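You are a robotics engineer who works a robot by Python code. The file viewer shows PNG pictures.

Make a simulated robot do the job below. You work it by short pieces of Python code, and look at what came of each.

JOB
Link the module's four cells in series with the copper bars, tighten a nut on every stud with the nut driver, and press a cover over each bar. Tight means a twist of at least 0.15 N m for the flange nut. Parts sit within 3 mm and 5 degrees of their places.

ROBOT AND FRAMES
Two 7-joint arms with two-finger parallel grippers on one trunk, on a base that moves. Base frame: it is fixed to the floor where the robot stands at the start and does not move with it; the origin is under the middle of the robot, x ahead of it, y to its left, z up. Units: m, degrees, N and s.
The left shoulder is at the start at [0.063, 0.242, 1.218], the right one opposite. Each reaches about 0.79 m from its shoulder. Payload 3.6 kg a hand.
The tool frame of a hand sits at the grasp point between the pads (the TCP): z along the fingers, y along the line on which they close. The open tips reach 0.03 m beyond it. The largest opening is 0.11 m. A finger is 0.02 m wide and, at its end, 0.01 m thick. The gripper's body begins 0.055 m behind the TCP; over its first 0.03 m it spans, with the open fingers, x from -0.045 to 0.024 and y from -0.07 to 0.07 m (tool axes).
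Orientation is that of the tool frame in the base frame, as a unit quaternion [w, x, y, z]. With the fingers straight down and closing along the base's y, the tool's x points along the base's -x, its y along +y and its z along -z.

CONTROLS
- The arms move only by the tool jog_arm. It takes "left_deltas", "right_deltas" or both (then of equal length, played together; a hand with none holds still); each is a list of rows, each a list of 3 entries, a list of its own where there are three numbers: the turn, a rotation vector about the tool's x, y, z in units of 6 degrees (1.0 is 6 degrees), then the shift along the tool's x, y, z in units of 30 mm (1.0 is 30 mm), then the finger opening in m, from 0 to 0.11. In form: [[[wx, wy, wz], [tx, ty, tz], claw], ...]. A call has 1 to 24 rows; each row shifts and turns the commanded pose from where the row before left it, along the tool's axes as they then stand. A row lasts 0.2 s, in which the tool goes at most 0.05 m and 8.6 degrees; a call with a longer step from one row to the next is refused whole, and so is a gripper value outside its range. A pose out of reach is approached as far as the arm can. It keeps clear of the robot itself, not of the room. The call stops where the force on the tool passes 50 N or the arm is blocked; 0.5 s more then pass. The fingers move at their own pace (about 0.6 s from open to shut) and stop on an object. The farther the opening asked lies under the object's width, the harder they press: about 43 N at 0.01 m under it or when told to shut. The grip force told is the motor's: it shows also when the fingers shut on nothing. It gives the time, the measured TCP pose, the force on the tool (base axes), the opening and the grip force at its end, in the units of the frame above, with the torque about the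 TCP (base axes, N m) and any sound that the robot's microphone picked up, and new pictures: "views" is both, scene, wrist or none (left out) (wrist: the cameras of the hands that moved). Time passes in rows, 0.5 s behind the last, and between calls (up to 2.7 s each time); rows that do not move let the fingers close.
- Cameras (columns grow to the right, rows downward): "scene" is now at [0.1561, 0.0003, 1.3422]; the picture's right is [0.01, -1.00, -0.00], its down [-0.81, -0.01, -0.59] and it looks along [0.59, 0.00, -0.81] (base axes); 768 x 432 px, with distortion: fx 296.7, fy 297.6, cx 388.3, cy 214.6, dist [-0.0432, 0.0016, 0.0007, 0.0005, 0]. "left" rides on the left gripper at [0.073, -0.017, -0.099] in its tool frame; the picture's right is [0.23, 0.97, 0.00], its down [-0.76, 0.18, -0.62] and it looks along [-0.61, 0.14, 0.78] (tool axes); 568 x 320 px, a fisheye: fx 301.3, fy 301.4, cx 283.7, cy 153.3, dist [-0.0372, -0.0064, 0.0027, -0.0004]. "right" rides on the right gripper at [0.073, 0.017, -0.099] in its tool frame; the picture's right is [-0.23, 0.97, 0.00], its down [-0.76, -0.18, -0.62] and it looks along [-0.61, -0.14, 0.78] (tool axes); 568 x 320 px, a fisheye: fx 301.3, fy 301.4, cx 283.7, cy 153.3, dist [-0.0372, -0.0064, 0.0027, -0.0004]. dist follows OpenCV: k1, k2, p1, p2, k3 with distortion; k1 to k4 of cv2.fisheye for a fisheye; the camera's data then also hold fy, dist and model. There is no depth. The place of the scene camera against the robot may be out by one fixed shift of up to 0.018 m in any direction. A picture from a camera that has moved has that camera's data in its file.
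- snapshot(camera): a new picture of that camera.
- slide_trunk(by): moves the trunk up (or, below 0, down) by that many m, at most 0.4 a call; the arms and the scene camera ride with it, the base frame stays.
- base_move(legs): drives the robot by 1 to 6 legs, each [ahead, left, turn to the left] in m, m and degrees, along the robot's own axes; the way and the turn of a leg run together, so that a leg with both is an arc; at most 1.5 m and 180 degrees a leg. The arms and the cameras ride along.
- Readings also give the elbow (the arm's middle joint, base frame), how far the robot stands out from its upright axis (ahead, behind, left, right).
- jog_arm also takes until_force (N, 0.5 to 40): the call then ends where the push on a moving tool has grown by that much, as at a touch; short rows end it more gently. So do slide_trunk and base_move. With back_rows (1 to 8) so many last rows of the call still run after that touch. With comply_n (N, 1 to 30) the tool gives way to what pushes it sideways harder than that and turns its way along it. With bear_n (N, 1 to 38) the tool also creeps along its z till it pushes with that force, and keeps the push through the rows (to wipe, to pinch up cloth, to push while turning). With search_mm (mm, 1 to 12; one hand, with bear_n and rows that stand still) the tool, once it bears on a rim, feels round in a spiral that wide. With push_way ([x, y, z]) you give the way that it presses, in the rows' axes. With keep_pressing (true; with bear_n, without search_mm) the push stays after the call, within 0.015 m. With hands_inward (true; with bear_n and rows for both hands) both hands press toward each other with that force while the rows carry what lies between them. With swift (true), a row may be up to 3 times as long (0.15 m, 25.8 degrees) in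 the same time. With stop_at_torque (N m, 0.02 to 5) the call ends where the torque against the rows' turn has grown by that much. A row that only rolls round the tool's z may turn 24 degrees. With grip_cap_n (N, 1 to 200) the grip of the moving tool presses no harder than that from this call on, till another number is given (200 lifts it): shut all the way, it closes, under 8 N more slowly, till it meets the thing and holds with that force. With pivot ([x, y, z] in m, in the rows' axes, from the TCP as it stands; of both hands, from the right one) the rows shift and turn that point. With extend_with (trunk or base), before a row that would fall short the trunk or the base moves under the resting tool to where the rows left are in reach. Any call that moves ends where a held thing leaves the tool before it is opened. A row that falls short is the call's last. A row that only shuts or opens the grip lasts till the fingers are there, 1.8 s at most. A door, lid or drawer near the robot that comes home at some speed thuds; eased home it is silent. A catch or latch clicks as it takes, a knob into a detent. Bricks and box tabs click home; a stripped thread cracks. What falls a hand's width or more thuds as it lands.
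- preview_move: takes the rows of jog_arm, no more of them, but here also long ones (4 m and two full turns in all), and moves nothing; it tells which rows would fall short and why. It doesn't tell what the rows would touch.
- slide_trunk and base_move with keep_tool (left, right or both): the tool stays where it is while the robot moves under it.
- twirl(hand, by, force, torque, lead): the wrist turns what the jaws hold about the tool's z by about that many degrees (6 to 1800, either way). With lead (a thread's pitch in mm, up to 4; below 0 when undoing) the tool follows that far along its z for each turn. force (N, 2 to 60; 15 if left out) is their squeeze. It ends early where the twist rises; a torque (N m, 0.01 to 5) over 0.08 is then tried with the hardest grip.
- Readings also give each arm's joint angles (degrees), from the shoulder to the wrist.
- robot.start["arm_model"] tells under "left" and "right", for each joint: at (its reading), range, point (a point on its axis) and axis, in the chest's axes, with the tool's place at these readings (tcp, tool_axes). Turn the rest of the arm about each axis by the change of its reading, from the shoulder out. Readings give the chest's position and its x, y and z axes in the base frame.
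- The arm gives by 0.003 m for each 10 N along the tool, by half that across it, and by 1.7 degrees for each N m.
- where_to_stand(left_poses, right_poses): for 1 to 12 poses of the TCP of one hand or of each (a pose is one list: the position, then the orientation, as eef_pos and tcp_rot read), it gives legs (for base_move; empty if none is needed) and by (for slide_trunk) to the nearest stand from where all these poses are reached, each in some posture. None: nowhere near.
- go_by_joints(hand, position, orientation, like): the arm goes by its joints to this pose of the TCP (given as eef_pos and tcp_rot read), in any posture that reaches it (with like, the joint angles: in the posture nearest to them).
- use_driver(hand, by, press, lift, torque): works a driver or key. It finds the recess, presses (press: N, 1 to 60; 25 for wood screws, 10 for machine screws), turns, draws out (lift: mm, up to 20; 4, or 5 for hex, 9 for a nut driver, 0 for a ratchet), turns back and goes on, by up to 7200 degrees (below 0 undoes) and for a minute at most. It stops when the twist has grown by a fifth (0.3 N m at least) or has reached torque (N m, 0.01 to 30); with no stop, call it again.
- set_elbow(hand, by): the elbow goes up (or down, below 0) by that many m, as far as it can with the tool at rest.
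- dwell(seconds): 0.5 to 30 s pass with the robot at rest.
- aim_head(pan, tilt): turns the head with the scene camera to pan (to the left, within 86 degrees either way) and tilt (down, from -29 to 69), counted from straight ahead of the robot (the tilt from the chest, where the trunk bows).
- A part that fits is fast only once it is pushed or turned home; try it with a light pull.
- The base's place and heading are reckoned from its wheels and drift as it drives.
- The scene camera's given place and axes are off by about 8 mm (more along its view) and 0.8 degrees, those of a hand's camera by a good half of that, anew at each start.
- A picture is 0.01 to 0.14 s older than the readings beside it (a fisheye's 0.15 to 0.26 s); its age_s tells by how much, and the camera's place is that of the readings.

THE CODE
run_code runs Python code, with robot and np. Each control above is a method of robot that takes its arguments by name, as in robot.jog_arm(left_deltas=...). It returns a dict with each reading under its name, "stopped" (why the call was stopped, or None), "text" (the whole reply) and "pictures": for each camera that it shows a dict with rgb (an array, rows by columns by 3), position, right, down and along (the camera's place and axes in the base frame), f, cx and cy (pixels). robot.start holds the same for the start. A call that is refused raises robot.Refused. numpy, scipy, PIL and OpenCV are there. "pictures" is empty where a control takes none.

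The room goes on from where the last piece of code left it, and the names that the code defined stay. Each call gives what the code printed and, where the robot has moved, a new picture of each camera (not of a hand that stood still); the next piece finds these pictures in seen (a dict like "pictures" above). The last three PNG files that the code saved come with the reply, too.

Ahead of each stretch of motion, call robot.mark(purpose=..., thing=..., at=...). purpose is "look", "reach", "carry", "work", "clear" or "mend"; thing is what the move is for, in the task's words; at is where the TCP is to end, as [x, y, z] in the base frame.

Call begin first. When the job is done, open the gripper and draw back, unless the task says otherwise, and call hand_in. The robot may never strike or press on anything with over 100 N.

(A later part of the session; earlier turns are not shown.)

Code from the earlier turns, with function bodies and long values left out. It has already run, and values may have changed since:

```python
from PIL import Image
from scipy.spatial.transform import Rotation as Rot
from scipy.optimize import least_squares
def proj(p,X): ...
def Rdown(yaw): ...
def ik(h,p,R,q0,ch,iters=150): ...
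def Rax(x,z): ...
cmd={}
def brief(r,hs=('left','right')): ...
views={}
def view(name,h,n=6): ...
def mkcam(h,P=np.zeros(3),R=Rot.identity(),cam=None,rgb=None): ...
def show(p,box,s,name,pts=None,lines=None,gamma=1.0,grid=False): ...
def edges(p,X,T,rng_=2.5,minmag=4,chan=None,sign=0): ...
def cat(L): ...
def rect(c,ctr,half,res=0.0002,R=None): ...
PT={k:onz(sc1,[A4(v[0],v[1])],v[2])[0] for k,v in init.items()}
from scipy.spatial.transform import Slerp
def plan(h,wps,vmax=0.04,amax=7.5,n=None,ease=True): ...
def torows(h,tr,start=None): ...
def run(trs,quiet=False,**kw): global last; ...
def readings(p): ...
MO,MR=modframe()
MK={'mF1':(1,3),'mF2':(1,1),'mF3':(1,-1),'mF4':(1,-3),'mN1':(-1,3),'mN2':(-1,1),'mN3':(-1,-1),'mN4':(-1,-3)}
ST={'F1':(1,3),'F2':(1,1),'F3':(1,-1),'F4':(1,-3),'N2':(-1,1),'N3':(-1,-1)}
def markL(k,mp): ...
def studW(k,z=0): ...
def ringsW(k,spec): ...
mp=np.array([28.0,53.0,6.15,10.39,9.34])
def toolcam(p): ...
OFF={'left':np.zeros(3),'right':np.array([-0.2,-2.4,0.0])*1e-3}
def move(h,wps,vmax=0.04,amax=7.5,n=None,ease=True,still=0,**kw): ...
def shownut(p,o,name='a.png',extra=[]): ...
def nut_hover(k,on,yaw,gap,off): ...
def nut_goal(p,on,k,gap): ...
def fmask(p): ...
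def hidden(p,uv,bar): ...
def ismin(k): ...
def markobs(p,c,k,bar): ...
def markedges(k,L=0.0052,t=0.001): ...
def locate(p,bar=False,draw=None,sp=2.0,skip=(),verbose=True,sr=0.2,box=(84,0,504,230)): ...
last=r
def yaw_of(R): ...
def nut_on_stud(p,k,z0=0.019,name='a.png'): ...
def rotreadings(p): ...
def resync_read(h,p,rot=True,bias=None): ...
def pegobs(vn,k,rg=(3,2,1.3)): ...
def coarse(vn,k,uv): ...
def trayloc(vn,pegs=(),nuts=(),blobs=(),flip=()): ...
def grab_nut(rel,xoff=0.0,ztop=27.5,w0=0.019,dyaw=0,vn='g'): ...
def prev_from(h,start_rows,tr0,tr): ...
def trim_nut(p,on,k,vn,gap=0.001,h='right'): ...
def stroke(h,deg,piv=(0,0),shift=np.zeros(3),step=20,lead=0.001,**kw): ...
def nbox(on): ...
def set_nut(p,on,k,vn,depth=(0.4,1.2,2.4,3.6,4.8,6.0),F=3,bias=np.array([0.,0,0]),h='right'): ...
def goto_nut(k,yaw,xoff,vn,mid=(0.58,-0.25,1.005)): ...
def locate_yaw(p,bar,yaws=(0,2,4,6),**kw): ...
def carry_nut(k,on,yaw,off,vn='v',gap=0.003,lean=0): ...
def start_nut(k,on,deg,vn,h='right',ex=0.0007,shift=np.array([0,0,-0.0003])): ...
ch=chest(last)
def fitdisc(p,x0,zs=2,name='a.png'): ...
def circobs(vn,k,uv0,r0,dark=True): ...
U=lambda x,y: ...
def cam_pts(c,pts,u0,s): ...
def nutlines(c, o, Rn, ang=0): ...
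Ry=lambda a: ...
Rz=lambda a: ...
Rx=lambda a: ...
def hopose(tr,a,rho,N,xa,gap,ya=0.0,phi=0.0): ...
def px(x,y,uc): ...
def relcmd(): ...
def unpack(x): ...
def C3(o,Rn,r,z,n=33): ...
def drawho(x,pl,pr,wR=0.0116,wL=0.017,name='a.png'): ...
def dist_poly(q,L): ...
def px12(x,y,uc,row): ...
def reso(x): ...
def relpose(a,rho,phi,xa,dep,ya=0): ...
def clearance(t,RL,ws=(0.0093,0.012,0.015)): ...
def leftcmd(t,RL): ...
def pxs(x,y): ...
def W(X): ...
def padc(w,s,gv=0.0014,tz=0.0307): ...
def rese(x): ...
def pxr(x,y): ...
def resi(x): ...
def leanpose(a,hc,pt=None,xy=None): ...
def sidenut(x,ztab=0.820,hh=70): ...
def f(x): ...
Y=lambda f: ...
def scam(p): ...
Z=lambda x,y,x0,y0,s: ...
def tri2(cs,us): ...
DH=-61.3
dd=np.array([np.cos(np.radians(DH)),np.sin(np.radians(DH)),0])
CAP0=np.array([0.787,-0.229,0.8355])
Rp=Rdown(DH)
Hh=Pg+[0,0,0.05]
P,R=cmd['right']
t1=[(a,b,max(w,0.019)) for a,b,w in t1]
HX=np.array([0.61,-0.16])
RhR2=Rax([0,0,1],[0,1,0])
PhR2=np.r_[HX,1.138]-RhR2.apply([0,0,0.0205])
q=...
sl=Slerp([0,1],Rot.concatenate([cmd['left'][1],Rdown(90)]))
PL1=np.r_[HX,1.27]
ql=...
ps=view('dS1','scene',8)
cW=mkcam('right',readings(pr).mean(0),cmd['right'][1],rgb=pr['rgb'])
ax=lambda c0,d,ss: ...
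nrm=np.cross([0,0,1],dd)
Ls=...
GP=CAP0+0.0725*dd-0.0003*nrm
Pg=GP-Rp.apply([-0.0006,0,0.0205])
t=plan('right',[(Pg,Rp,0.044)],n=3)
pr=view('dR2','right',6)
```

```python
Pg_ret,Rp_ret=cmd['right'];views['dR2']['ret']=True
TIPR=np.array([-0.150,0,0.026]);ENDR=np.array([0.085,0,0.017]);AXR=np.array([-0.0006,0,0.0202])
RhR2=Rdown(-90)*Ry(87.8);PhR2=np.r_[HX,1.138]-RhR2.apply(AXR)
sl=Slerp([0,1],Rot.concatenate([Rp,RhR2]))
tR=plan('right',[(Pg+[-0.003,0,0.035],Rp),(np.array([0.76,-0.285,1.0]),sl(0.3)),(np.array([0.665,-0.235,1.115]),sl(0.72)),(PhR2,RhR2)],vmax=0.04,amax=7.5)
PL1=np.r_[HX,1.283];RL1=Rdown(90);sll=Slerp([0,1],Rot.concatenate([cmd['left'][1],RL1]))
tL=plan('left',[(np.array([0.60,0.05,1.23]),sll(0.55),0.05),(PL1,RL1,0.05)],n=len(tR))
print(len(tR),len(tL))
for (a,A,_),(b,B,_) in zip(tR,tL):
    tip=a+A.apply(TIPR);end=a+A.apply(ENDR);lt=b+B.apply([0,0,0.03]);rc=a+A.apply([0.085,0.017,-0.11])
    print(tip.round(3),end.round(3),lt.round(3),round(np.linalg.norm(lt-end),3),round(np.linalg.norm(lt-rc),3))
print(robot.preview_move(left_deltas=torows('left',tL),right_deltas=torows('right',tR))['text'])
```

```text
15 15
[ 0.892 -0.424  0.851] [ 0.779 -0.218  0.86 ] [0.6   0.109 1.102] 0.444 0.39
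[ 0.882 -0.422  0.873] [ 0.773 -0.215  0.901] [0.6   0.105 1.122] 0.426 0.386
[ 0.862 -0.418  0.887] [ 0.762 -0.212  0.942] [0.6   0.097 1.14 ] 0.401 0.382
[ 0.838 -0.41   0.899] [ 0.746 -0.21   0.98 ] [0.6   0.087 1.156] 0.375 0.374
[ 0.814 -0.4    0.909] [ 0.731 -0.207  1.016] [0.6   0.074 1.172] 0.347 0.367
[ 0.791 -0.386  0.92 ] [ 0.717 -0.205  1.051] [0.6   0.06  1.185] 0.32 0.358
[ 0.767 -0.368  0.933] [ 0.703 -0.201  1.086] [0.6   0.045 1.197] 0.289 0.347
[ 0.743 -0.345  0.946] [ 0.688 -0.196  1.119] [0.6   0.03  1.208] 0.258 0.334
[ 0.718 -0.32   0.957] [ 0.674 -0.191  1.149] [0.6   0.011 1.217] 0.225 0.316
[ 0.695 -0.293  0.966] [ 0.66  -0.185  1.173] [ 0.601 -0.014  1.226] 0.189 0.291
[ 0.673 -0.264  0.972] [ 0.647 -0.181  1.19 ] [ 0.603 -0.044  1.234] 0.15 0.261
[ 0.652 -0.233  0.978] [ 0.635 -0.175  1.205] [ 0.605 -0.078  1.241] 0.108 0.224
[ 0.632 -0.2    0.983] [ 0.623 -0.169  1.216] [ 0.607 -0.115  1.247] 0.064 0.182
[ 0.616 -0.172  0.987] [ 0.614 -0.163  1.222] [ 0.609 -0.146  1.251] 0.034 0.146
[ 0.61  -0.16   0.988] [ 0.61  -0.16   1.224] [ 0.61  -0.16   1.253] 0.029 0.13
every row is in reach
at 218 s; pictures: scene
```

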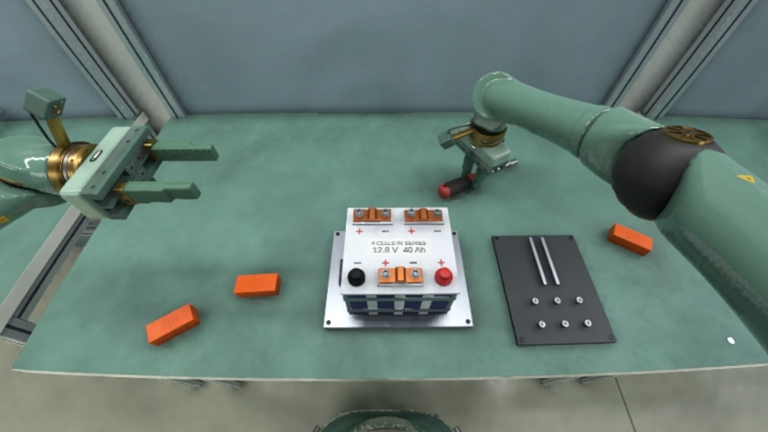

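```python
robot.mark(purpose="carry",thing="nut driver",at=list(PhR2))
r=run({'left':tL+[tL[-1]]*2,'right':tR+[tR[-1]]*2})
pr=view('dR3','right',8);pl=view('dL3','left',8);ps=view('dS3','scene',8)
show(pl,(200,0,370,170),6,'a.png',gamma=0.7);show(ps,(370,0,520,240),5,'b.png',gamma=0.8);show(pr,(170,0,400,230),4,'c.png',gamma=0.8)
```

```text
t 222.3 stopped None
left [ 0.6099 -0.1608  1.2833] | meas-cmd [-0.1 -0.8  0.3] mm [ 0.4  0.2 -0.2] deg F [-1.0, 0.0, -1.1] M [0.01, -0.02, 0.0] w 0.0505 gf 0.0 q [129.8, -1.8, -84.4, 69.4, -108.8, 132.6, -62.0]
right [ 0.6103 -0.1797  1.1393] | meas-cmd [ 0.3  0.5 -0.1] mm [-0.3  0.2 -0. ] deg F [0.4, -0.7, -0.9] M [-0.03, -0.01, 0.01] w 0.0263 gf 42.5 q [55.2, 54.3, -52.0, 118.9, 151.4, -44.5, 125.8]
   left_mean force : [0.14, -0.33, -0.04]
   right_mean force : [0.23, 0.14, -0.99]
   left joints allow a turn about the tool's z of : [110.0, -250.0]
   right joints allow a turn about the tool's z of : [60.0, -360.0]
at 222 s; pictures: scene, right, left, a.png, b.png, c.png
```

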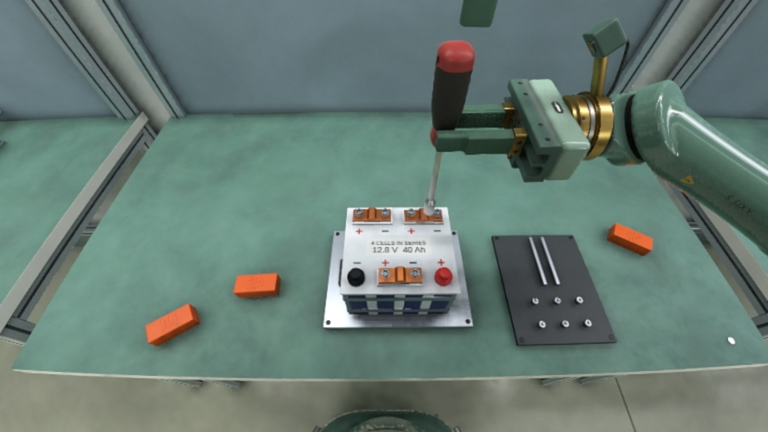

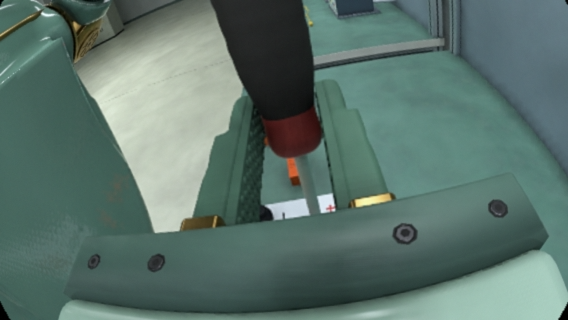

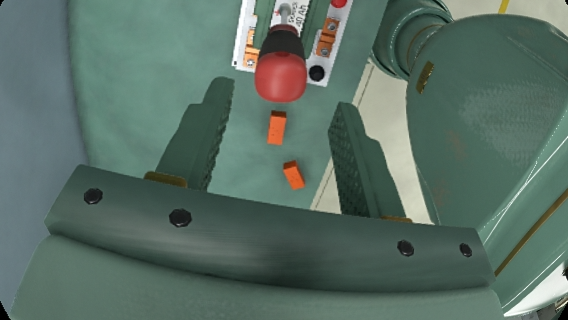

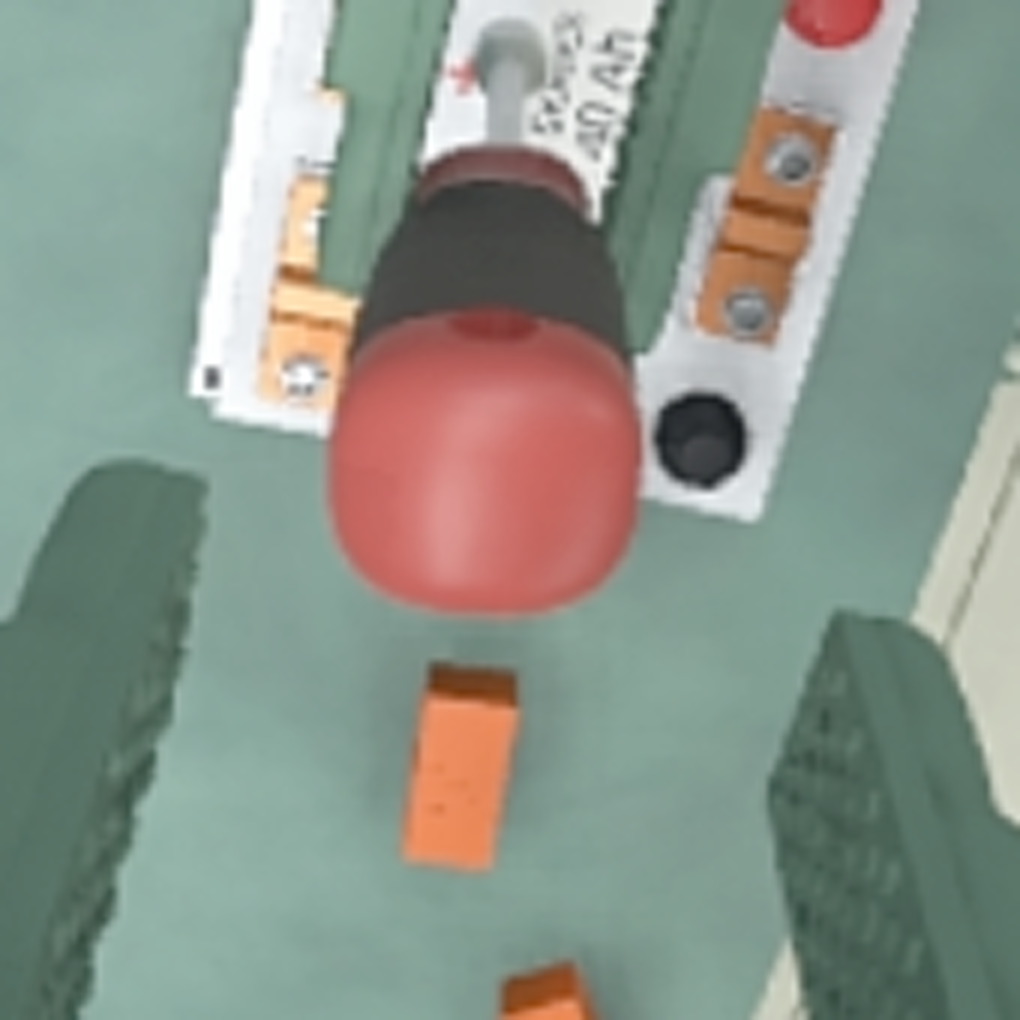

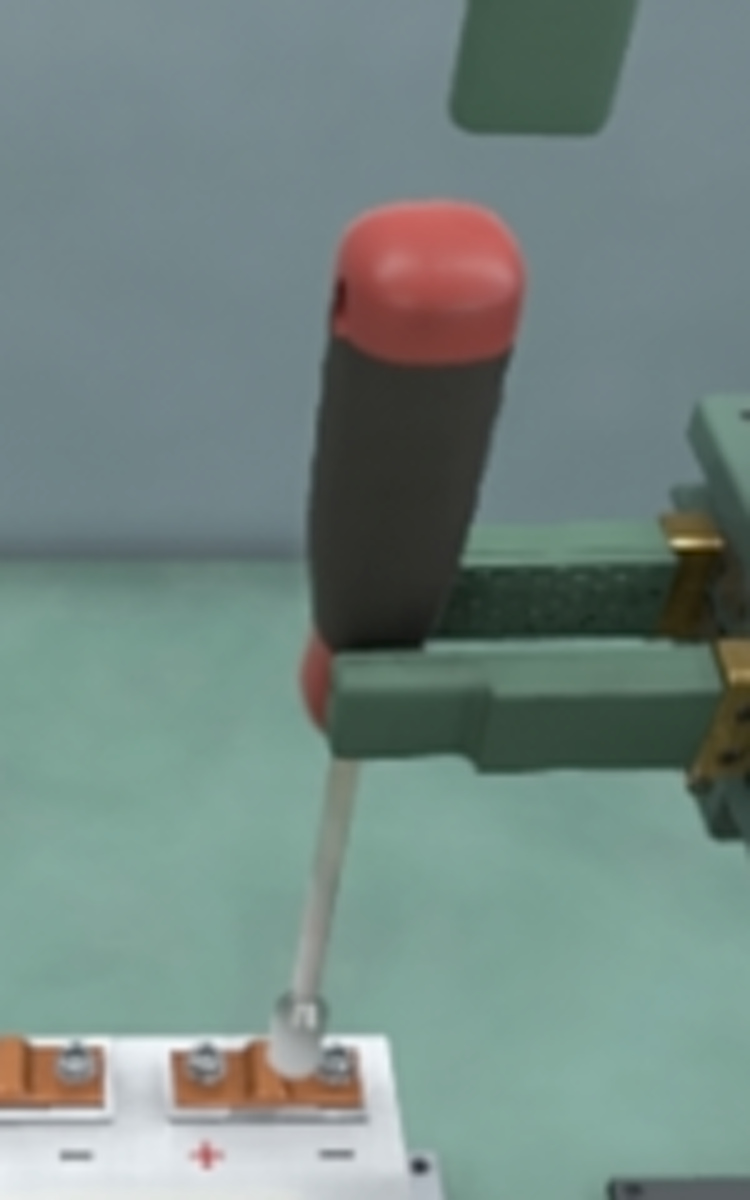

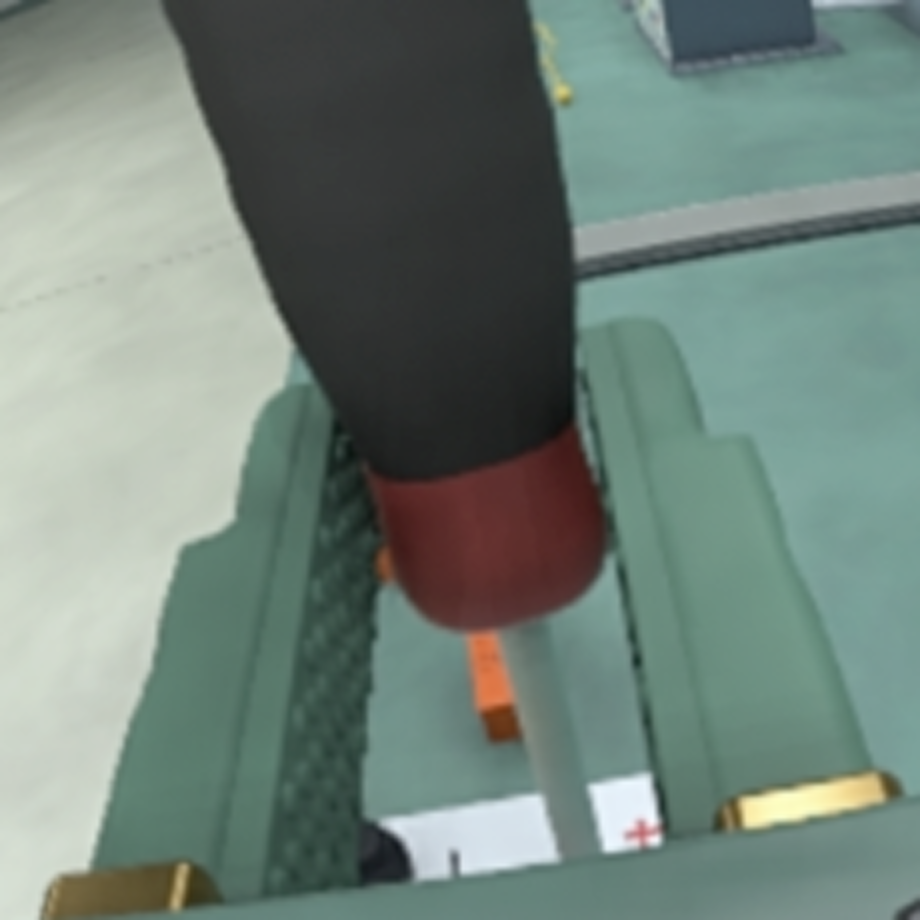

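```python
cS=scam(ps)
PLr=readings(pl).mean(0);RLr=Rot.concatenate(rotreadings(pl)).mean();print(PLr-cmd['left'][0],(RLr*cmd['left'][1].inv()).as_rotvec(degrees=True))
# refine left camera on nuts and the cap top
LM=[(studW('N2',0.0207),(745,310)),(studW('N3',0.0207),(790,160)),(studW('F1',0.021),(300,376)),(PT['mF3'],(459,75))]
def camL(x): return mkcam('left',cmd['left'][0]+x[:3]*1e-3,Rot.from_rotvec(np.radians(x[3:6]))*cmd['left'][1],rgb=pl['rgb'])
s=least_squares(lambda x:np.r_[np.concatenate([(proj(camL(x),X)[0]-Z(*q,200,0,6))/0.7 for X,q in LM]),x[:3]/1.0,x[3:]/0.3],np.zeros(6));print(s.x.round(2),s.fun.round(1));xl=s.x
cL=camL(xl)
A,e=tri2([cS,cL],[Z(430,283,370,0,5),Z(485,462,200,0,6)]);print('cap',A,e.round(1))
B,e=tri2([cS,cL],[Z(295,1056,370,0,5),Z(510,53,200,0,6)]);print('tip',B,e.round(1))
d=(B-A)/np.linalg.norm(B-A);print(np.linalg.norm(B-A),np.degrees(d[:2]))
def rev(c0,d,prof,n=24):
    Rq=Rax(np.cross([0,1,0.01],d),d);return [c0+Rq.apply(np.array([[r_*np.cos(t),r_*np.sin(t),s_] for t in np.linspace(0,2*np.pi,n+1)])) for s_,r_ in prof]
Ld=np.linalg.norm(B-A);prof=[(0,0.0155),(0.008,0.0155),(0.071,0.0118),(0.083,0.013),(0.14,0.0035),(Ld-0.024,0.007),(Ld,0.007)]
show(cL,(240,0,330,110),9,'a.png',None,[proj(cL,g) for g in rev(A,d,prof)],gamma=0.7)
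fing=lambda P,R,w:[P+R.apply(np.array([[-0.0106,s_*w,0.0],[-0.0106,s_*w,0.0307],[0.0094,s_*w,0.0307],[0.0094,s_*w,0]])) for s_ in (1,-1)]
show(cS,(400,0,510,230),5.5,'b.png',None,[proj(cS,g) for g in rev(A,d,prof)+fing(cmd['left'][0]+xl[:3]*1e-3,cmd['left'][1],0.035)],gamma=0.8)
```

```text
[-0.0005 -0.0015  0.0002] [ 0.3668  0.0483 -0.1276]
[-0.4   0.43  0.52  0.27  0.24 -0.1 ] [ 0.2  0.9  0.2  0.  -1.   1.   0.8 -1.2 -0.4  0.4  0.5  0.9  0.8 -0.3]
cap [ 0.6112 -0.1586  1.2162] [-0.1 -0.   0.  -0. ]
tip [ 0.6097 -0.1601  1.0004] [-0.3 -0.2  0.2 -0.3]
0.21586707861354842 [-0.3758 -0.4135]
at 222 s; pictures: a.png, b.png
```

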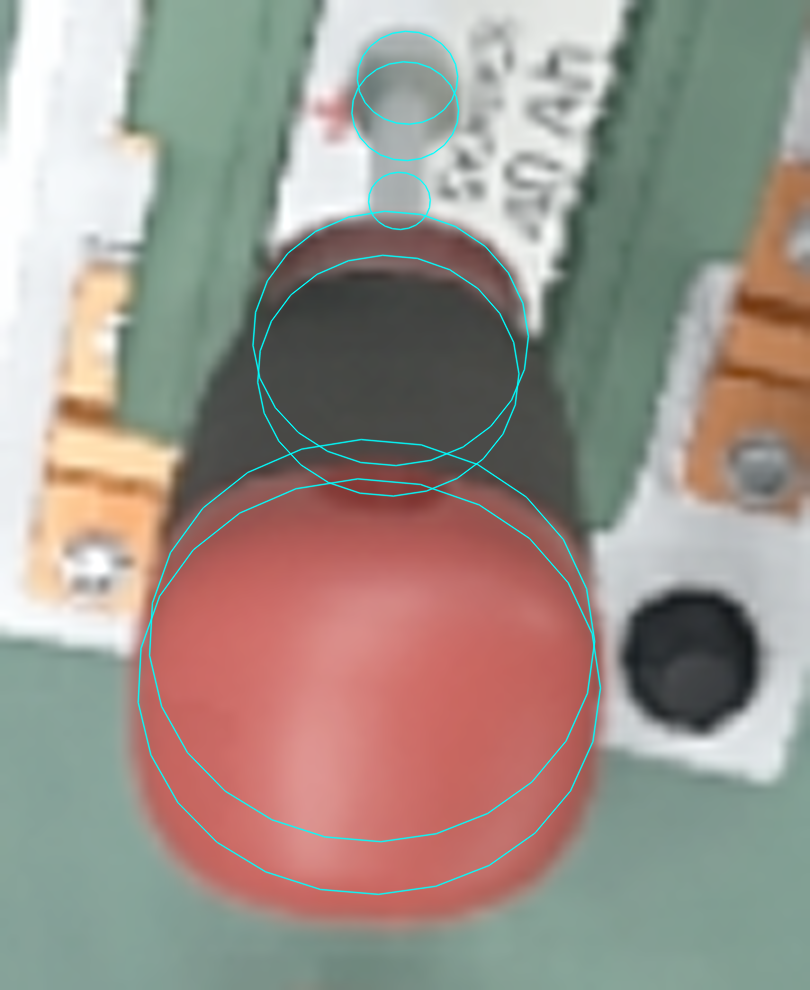

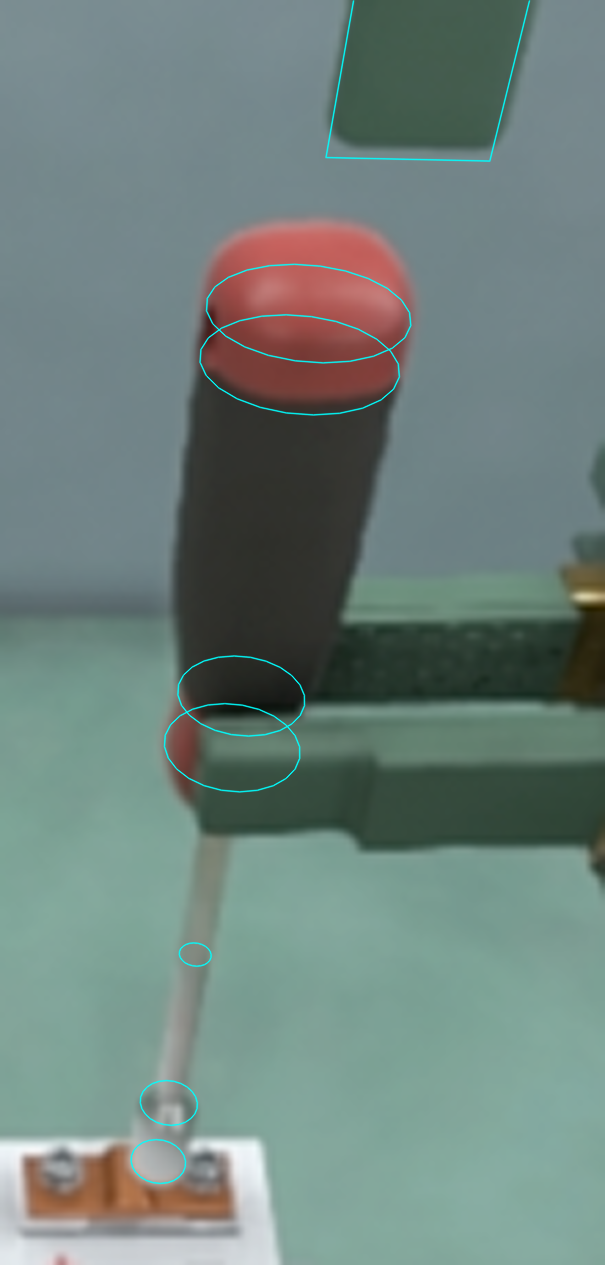

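```python
Rerr=Rot.from_rotvec(np.radians(xl[3:]))
Rdes=Rax(Rdown(90).apply([1,0,0]),d);RLc=Rerr.inv()*Rdes
Pax=A+d*(A[2]-1.191)/(-d[2]);PLc=Pax-Rdes.apply([-0.0006,0,0])-xl[:3]*1e-3;print(PLc,(RLc*Rdown(90).inv()).as_rotvec(degrees=True))
robot.mark(purpose="reach",thing="nut driver",at=list(PLc))
r=move('left',[(PLc+[0,0,0.06],RLc,0.05),(PLc,RLc,0.044)],vmax=0.03,still=2)
pr=view('dR4','right',8);pl=view('dL4','left',8);ps=view('dS4','scene',8);cS=scam(ps)
cT=toolcam(pl);g=rev(np.array([-0.0006,0,1.191-A[2]]),np.array([0,0,1.]),prof)
show(cT,(200,0,370,220),5,'a.png',None,[proj(cT,q) for q in g],gamma=0.7)
show(cS,(400,0,510,230),5.5,'b.png',None,[proj(cS,g) for g in rev(A,d,prof)+fing(cmd['left'][0]+xl[:3]*1e-3,Rdes,0.032)],gamma=0.8)
```

```text
[ 0.6114 -0.1598  1.1905] [-0.6884  0.1336  0.0979]
t 224.0 stopped None
left [ 0.6107 -0.159   1.1902] | meas-cmd [-0.7  0.8 -0.3] mm [ 0.4  0.  -0.3] deg F [0.1, -0.3, -0.8] M [-0.02, 0.01, 0.01] w 0.0434 gf 0.0 q [117.3, 1.9, -84.0, 83.3, -111.9, 121.8, -48.0]
   left_mean force : [0.36, 0.32, -0.79]
   right_mean force : [-0.08, -0.19, -1.16]
   left joints allow a turn about the tool's z of : [120.0, -240.0]
at 224 s; pictures: scene, left, a.png, b.png
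```

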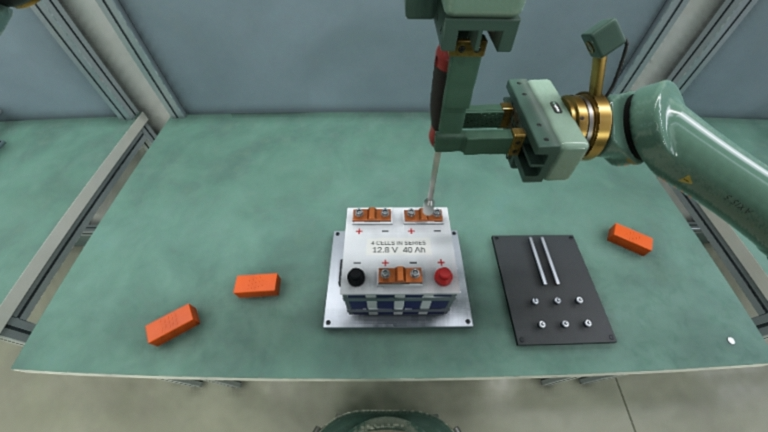

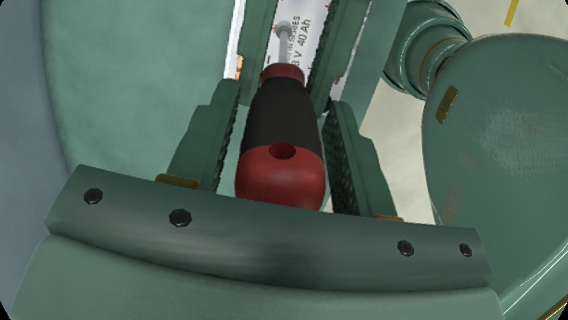

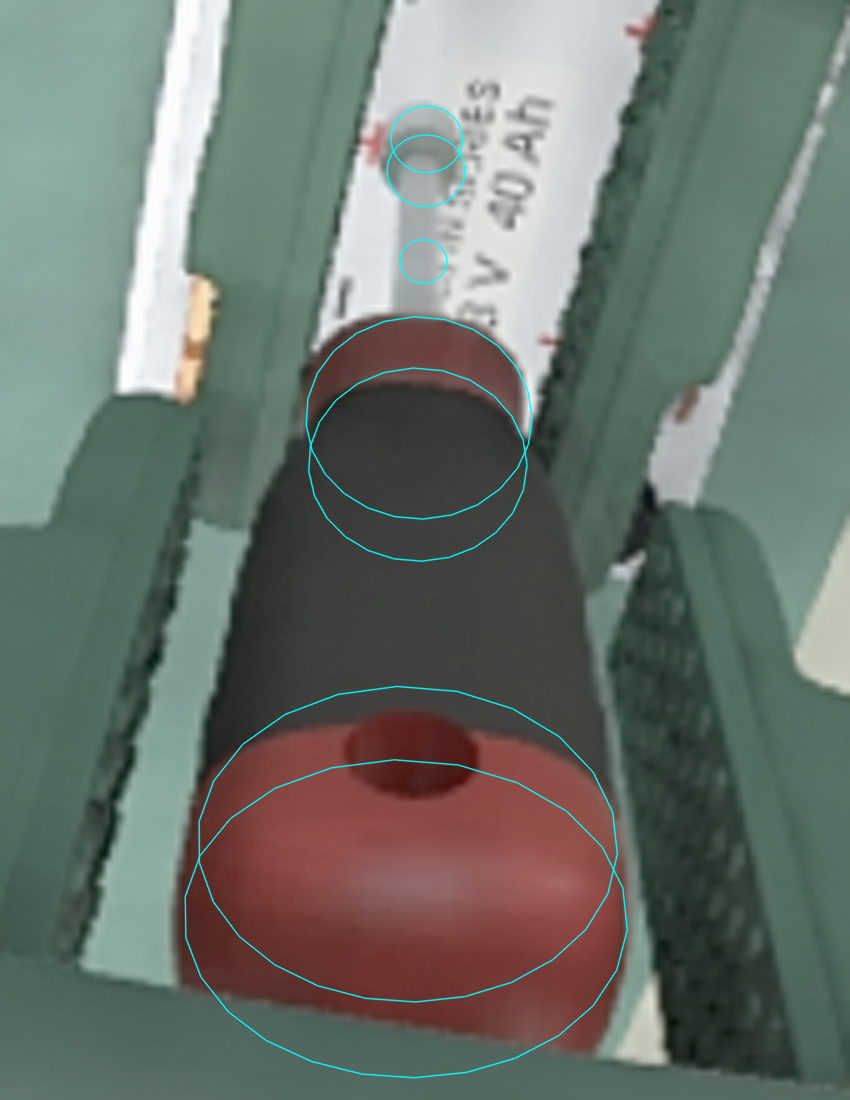

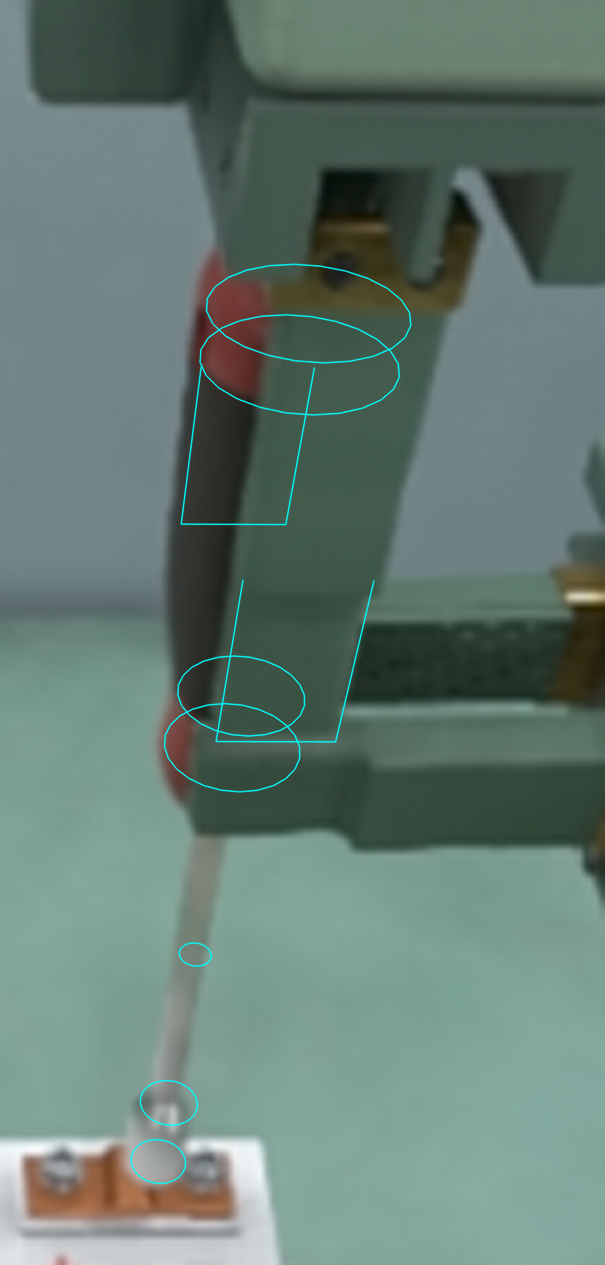

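```python
P,R=cmd['left'];P=P+R.apply([0,-0.0004,0])
r=run({'left':[(P,R,0.036),(P,R,0.0),(P,R,0.0)]});brief(r,['right'])
pl=view('dL5','left',6);cT=toolcam(pl)
show(cT,(200,0,370,220),5,'a.png',None,[proj(cT,q) for q in g],gamma=0.7)
```

```text
t 224.8 stopped None
left [ 0.6111 -0.1593  1.1906] | meas-cmd [-0.7  0.5  0.1] mm [ 0.3  0.3 -0.2] deg F [0.2, 0.4, 0.0] M [-0.04, -0.02, -0.02] w 0.0327 gf 43.4 q [117.4, 1.9, -84.0, 83.1, -111.9, 121.8, -48.1]
   left_mean force : [-0.18, 0.53, 0.42]
   right_mean force : [-0.18, -0.48, -1.77]
   left joints allow a turn about the tool's z of : [120.0, -240.0]
t 224.8 stopped None
right [ 0.6111 -0.1785  1.1404] | meas-cmd [1.1 1.7 1. ] mm [-0.3  0.3 -0.1] deg F [-0.1, -0.7, -1.3] M [0.0, 0.0, -0.03] w 0.0263 gf 43.1 q [55.3, 54.2, -52.1, 118.9, 151.3, -44.4, 125.9]
   left_mean force : [-0.18, 0.53, 0.42]
   right_mean force : [-0.18, -0.48, -1.77]
   left joints allow a turn about the tool's z of : [120.0, -240.0]
at 225 s; pictures: scene, left, a.png
```

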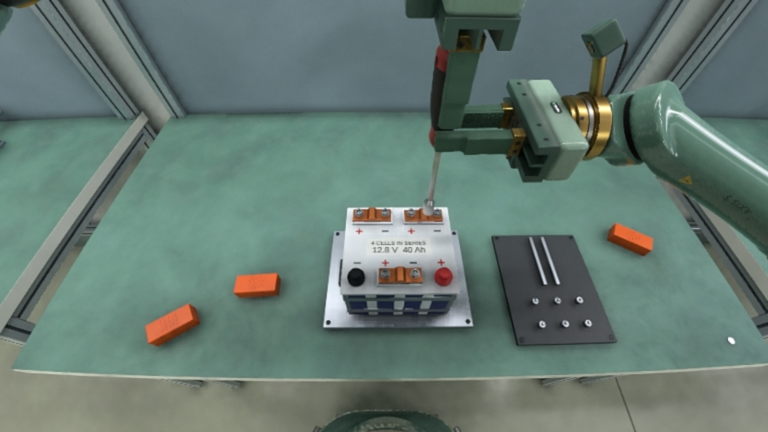

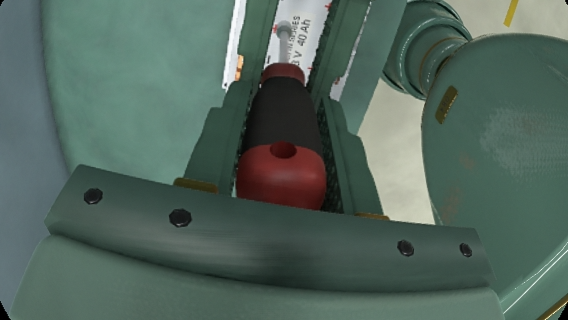

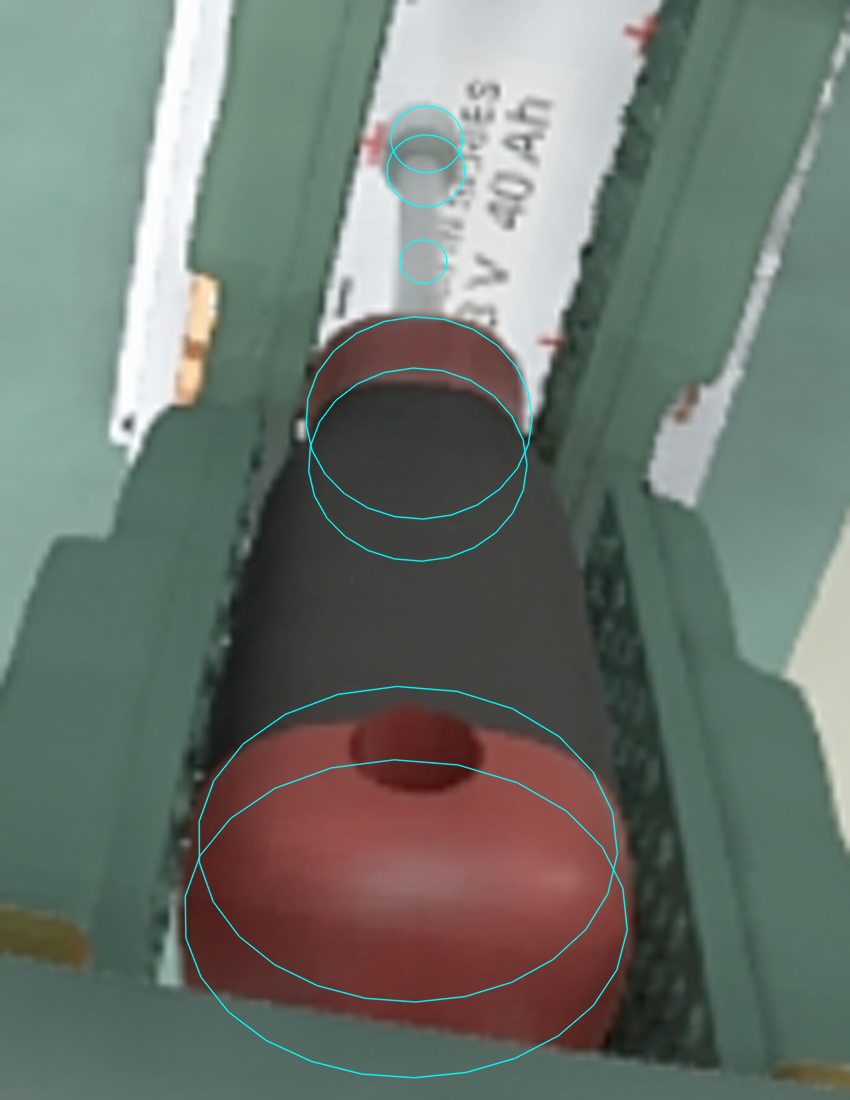

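```python
HO={h:cmd[h] for h in cmd}
P,R=cmd['right'];PRw=np.array([0.60,-0.305,1.085])
robot.mark(purpose="clear",thing="nut driver",at=list(PRw))
tR=[(P,R,0.05)]+plan('right',[(P+[0,-0.045,-0.004],R,0.07),(PRw,R,0.09)],vmax=0.04);tR=[(a,b,max(w,0.05)) for a,b,w in tR]
TIPL=np.array([-0.0006,-0.0006,0.1906]);OL=np.array([-0.0005,0.0005,0.0003])
RLv=Rerr.inv()*Rdown(90)
G=studW('F4',0.0192+0.012)-Rdown(90).apply(TIPL)-OL
PL,RL=cmd['left']
tL=[(PL,RL,0.0)]*3+plan('left',[(G+[-0.004,0.003,0.012],RLv,0.0),(G,RLv,0.0)],vmax=0.025)
print(len(tR),len(tL))
r=run({'left':tL+[tL[-1]]*2,'right':tR})
pr=view('dR6','right',8);pl=view('dL6','left',8);ps=view('dS6','scene',8)
cT=toolcam(pl);show(cT,(190,0,400,110),6,'a.png',None,[proj(cT,q) for q in g],gamma=0.9)
uu=proj(pr,studW('F4',0.025))[0].round().astype(int);show(pr,(uu[0]-35,uu[1]-40,uu[0]+35,uu[1]+30),12,'b.png')
uu=proj(ps,studW('F4',0.025))[0].round().astype(int);show(ps,(uu[0]-25,uu[1]-30,uu[0]+25,uu[1]+20),16,'c.png')
```

```text
6 7
t 227.6 stopped None
left [ 0.6416 -0.1821  1.1567] | meas-cmd [-1.5  1.4  0.4] mm [-0.   0.4 -0.3] deg F [0.8, 0.4, -0.1] M [0.01, 0.0, 0.0] w 0.0327 gf 43.3 q [113.3, -3.1, -86.4, 74.4, -115.2, 119.1, -51.5]
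right [ 0.601  -0.304   1.0859] | meas-cmd [1.  1.  0.9] mm [ 0.1  0.5 -0.2] deg F [0.3, 0.7, -0.9] M [-0.01, 0.0, -0.02] w 0.09 gf 0.0 q [21.4, 56.2, -16.1, 110.7, 162.6, -76.1, 126.0]
   left_mean force : [-0.11, -0.33, -0.22]
   right_mean force : [-0.13, 0.15, -0.18]
   left joints allow a turn about the tool's z of : [120.0, -240.0]
   right joints allow a turn about the tool's z of : [40.0, -360.0]
at 228 s; pictures: scene, right, left, a.png, b.png, c.png
```

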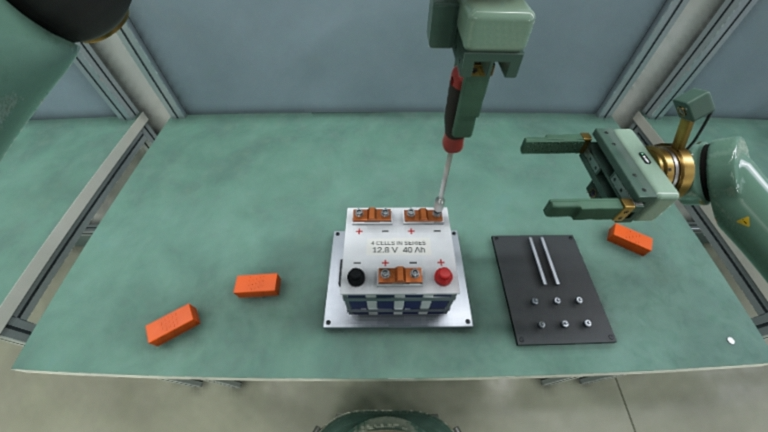

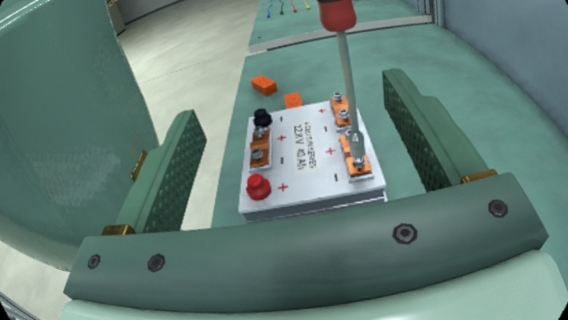

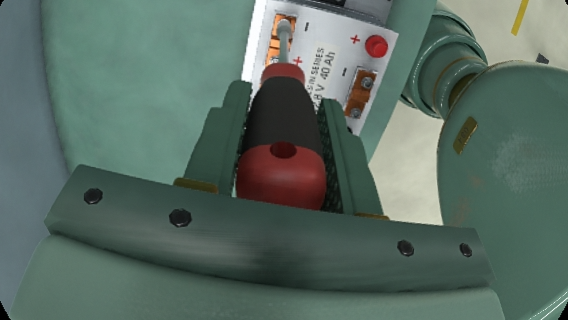

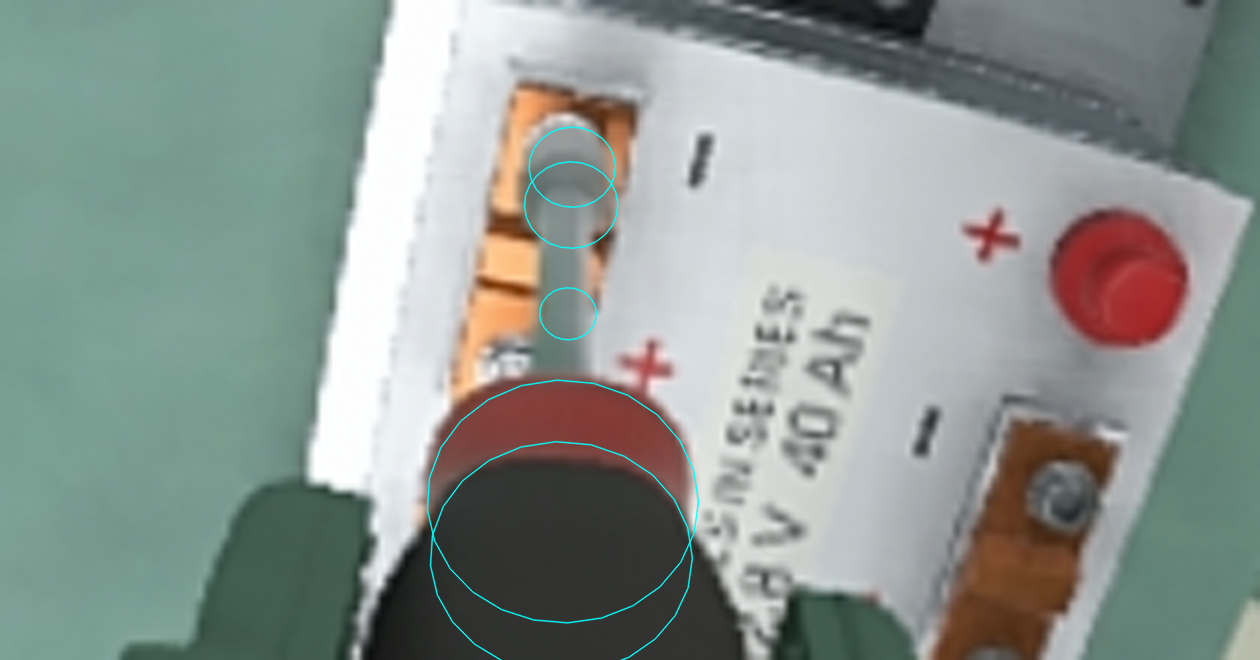

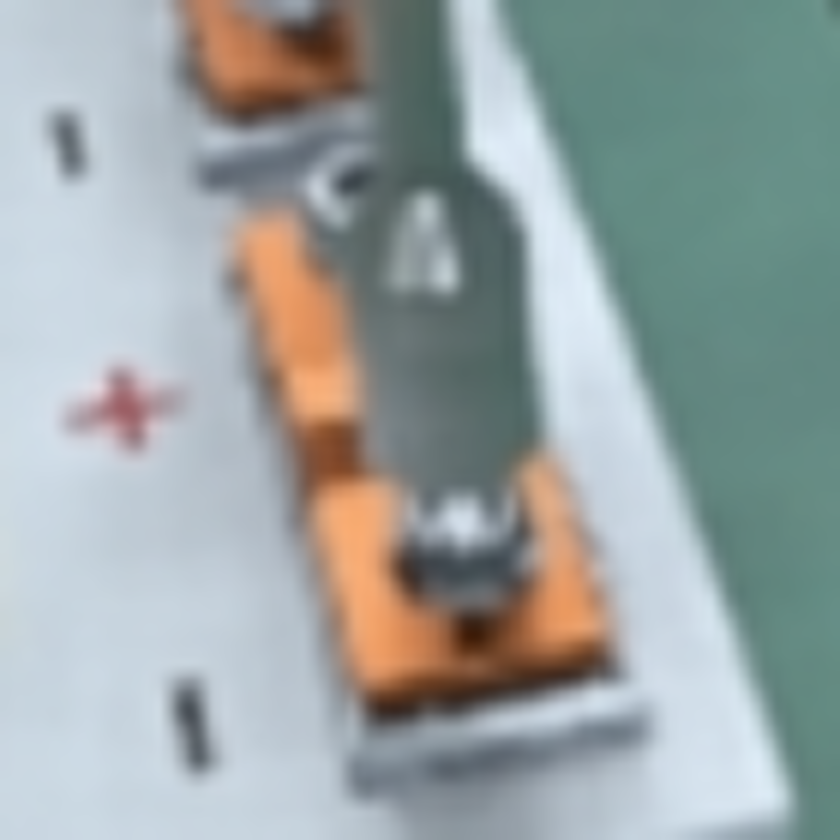

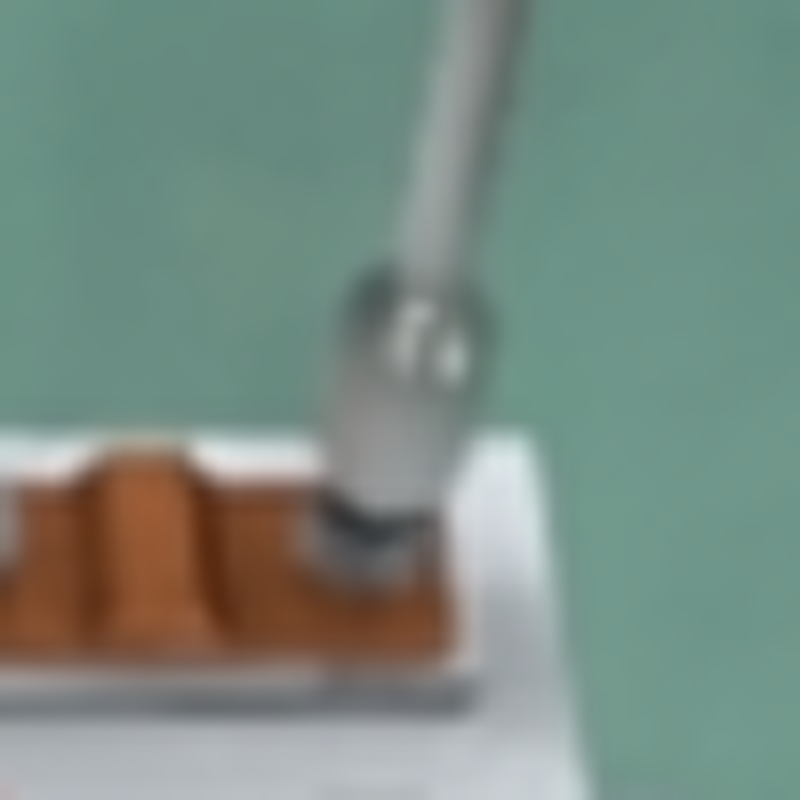

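```python
DBOX=[(-.018,.017,-.018,.018,-.04,.03),(-.015,.014,-.015,.015,.03,.066),(-.005,.004,-.006,.005,.066,.165),(-.009,.008,-.009,.008,.163,.191)]
def blob(c,k):
    W0=MO+MR.apply(markL(k,mp));W=W0.copy();half=(0.0045,0.0078) if ismin(k) else (0.0078,0.0078)
    for it in range(5):
        im,G,uv=rect(c,W,half,0.0003,MR);g_=im[...,1].astype(float);bg=np.percentile(g_,75);e=bg-g_;mx=np.percentile(e,97)
        if mx<15: return None
        w=np.clip((e/mx-0.3)/0.3,0,1);W=(G*w[...,None]).sum((0,1))/w.sum()
    border=np.r_[w[0],w[-1],w[:,0],w[:,-1]].mean()
    if border>0.04 or np.linalg.norm(W-W0)>0.005: return None
    return W0,proj(c,W)[0]
def fixcam(c,sp=1.0,sr=0.3,verbose=True):
    """small pose correction of any camera from the +/- marks"""
    M0=Rot.from_matrix(np.c_[c['right'],c['down'],c['along']])
    def cam(x):
        M=(Rot.from_rotvec(np.radians(x[3:]))*M0).as_matrix();d=dict(c);d.update(position=c['position']+x[:3]*1e-3,right=M[:,0],down=M[:,1],along=M[:,2]);return d
    x=np.zeros(6)
    for it in range(2):
        ob=[o for o in (blob(cam(x),k) for k in MK) if o is not None];X=np.array([o[0] for o in ob]);U=np.array([o[1] for o in ob])
        s=least_squares(lambda x:np.r_[((proj(cam(x),X)-U)/0.15).ravel(),x[:3]/sp,x[3:]/sr],x,loss='cauchy');x=s.x
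    if verbose: print('fix',x.round(2),len(ob),np.median(np.abs(s.fun[:-6])*.15).round(2))
    return cam(x)
def silh(c,tip,d,s0,s1,r_,n):
    """silhouette points of a cylinder; d: unit from handle to tip; s measured back from the tip"""
    X=[];T=[]
    for s_ in np.linspace(s0,s1,n):
        C=tip-d*s_;v=np.cross(d,C-c['position']);v/=np.linalg.norm(v)
        X+=[C+r_*v,C-r_*v];T+=[d,-d]
    return np.array(X),np.array(T)
def endarc(c,tip,d,r_):
    v=c['position']-tip;v-=d*(v@d);v/=np.linalg.norm(v);w=np.cross(d,v);a=np.radians(np.linspace(-55,55,7))[:,None]
    return tip+r_*(np.cos(a)*v+np.sin(a)*w),-np.sin(a)*v+np.cos(a)*w
def drvlines(c,tip,d):
    L=[]
    for s0,s1,r_ in ((0,0.02,RS),(0.027,0.12,RH)):
        X,_=silh(c,tip,d,s0,s1,r_,6);L+=[proj(c,X[0::2]),proj(c,X[1::2])]
    return L+[proj(c,rev(tip,d,[(0,RS)])[0])]
RS,RH=0.0072,0.0038
def fitdrv(cs,tip0,d0,sz=2.0,free=False):
    x=np.r_[0,0,0,0,0,RS*1e3,RH*1e3]
    def un(x):
        d=d0+np.radians([x[3],x[4],0]);return tip0+x[:3]*1e-3,d/np.linalg.norm(d)
    def model(c,x):
        t,d=un(x);return cat([silh(c,t,d,0.005,0.018,x[5]*1e-3,5),silh(c,t,d,0.04,0.115,x[6]*1e-3,14)])
    for rg in (2.2,1.5,1.2):
        E=[]
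        for c in cs:
            X,T=model(c,x);E.append(edges(c,X,T,rg,4))
        f=lambda x:np.concatenate([((proj(c,model(c,x)[0][i])-uv)*n).sum(1)/0.35 for c,(i,uv,n,m) in zip(cs,E)]+[x[:2]/4,[x[2]/0.01],x[3:5]/1.5,(x[5:]-[RS*1e3,RH*1e3])/(0.5 if free else 0.1)])
        s=least_squares(f,x,loss='cauchy');x=s.x
    print('drv',x.round(2),[len(e[0]) for e in E]);return un(x)
OFF['left']=OL.copy();locate(pl,DBOX,'c.png',box=(190,0,400,120),sr=0.3)
cRw=fixcam(mkcam('right',cmd['right'][0],cmd['right'][1],rgb=pr['rgb']),1.5,0.4);cS=fixcam(scam(ps),1.0,0.2)
Pl,Rl=pl['loc'];tip0=Pl+Rl.apply(TIPL);d0=Rl.apply([0,0,1])
tip,d=fitdrv([cRw,cS],tip0,d0,free=True)
print('tip by left',(tip0-studW('F4',0))*1e3,'by right+scene',(tip-studW('F4',0))*1e3,np.degrees(d[:2]),np.degrees(d0[:2]))
def showdrv(k,tip,d,cRw,cS,zt=0.02,name='a.png'):
    ims=[]
    for c,hw,s_ in ((cRw,28,11),(cS,22,14)):
        uu=proj(c,studW(k,0.028))[0].round().astype(int);box=(uu[0]-hw,uu[1]-hw,uu[0]+hw,uu[1]+hw)
        Ls=drvlines(c,tip,d)+[proj(c,L) for L in ringsW(k,[(zt,0.0055),(zt-0.0055,0.00675)])]
        ims.append(np.hstack([show(c,box,s_,None,gamma=0.8),show(c,box,s_,None,None,Ls,gamma=0.8)]))
    Image.fromarray(np.vstack(ims)).save(name)
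showdrv('F4',tip,d,cRw,cS,0.0192)
```

```text
loc [-1.82  0.1   0.68  0.06  0.08  0.1 ] sd [1.06 1.   1.04 0.26 0.27 0.15] marks 3 label 3 rms 0.07 edges 0 
fix [ 0.52 -0.86  0.4   0.22  0.2  -0.23] 8 0.08
fix [-0.06 -0.19  0.2  -0.05  0.05  0.01] 6 0.1
drv [ 0.22  0.83 -0.    0.06 -0.22  7.14  3.5 ] [37, 33]
tip by left [-0.7953 -1.1213 31.578 ] by right+scene [-0.5722 -0.2898 31.578 ] [ 0.2216 -0.4366] [ 0.1589 -0.217 ]
at 228 s; pictures: c.png, a.png
```

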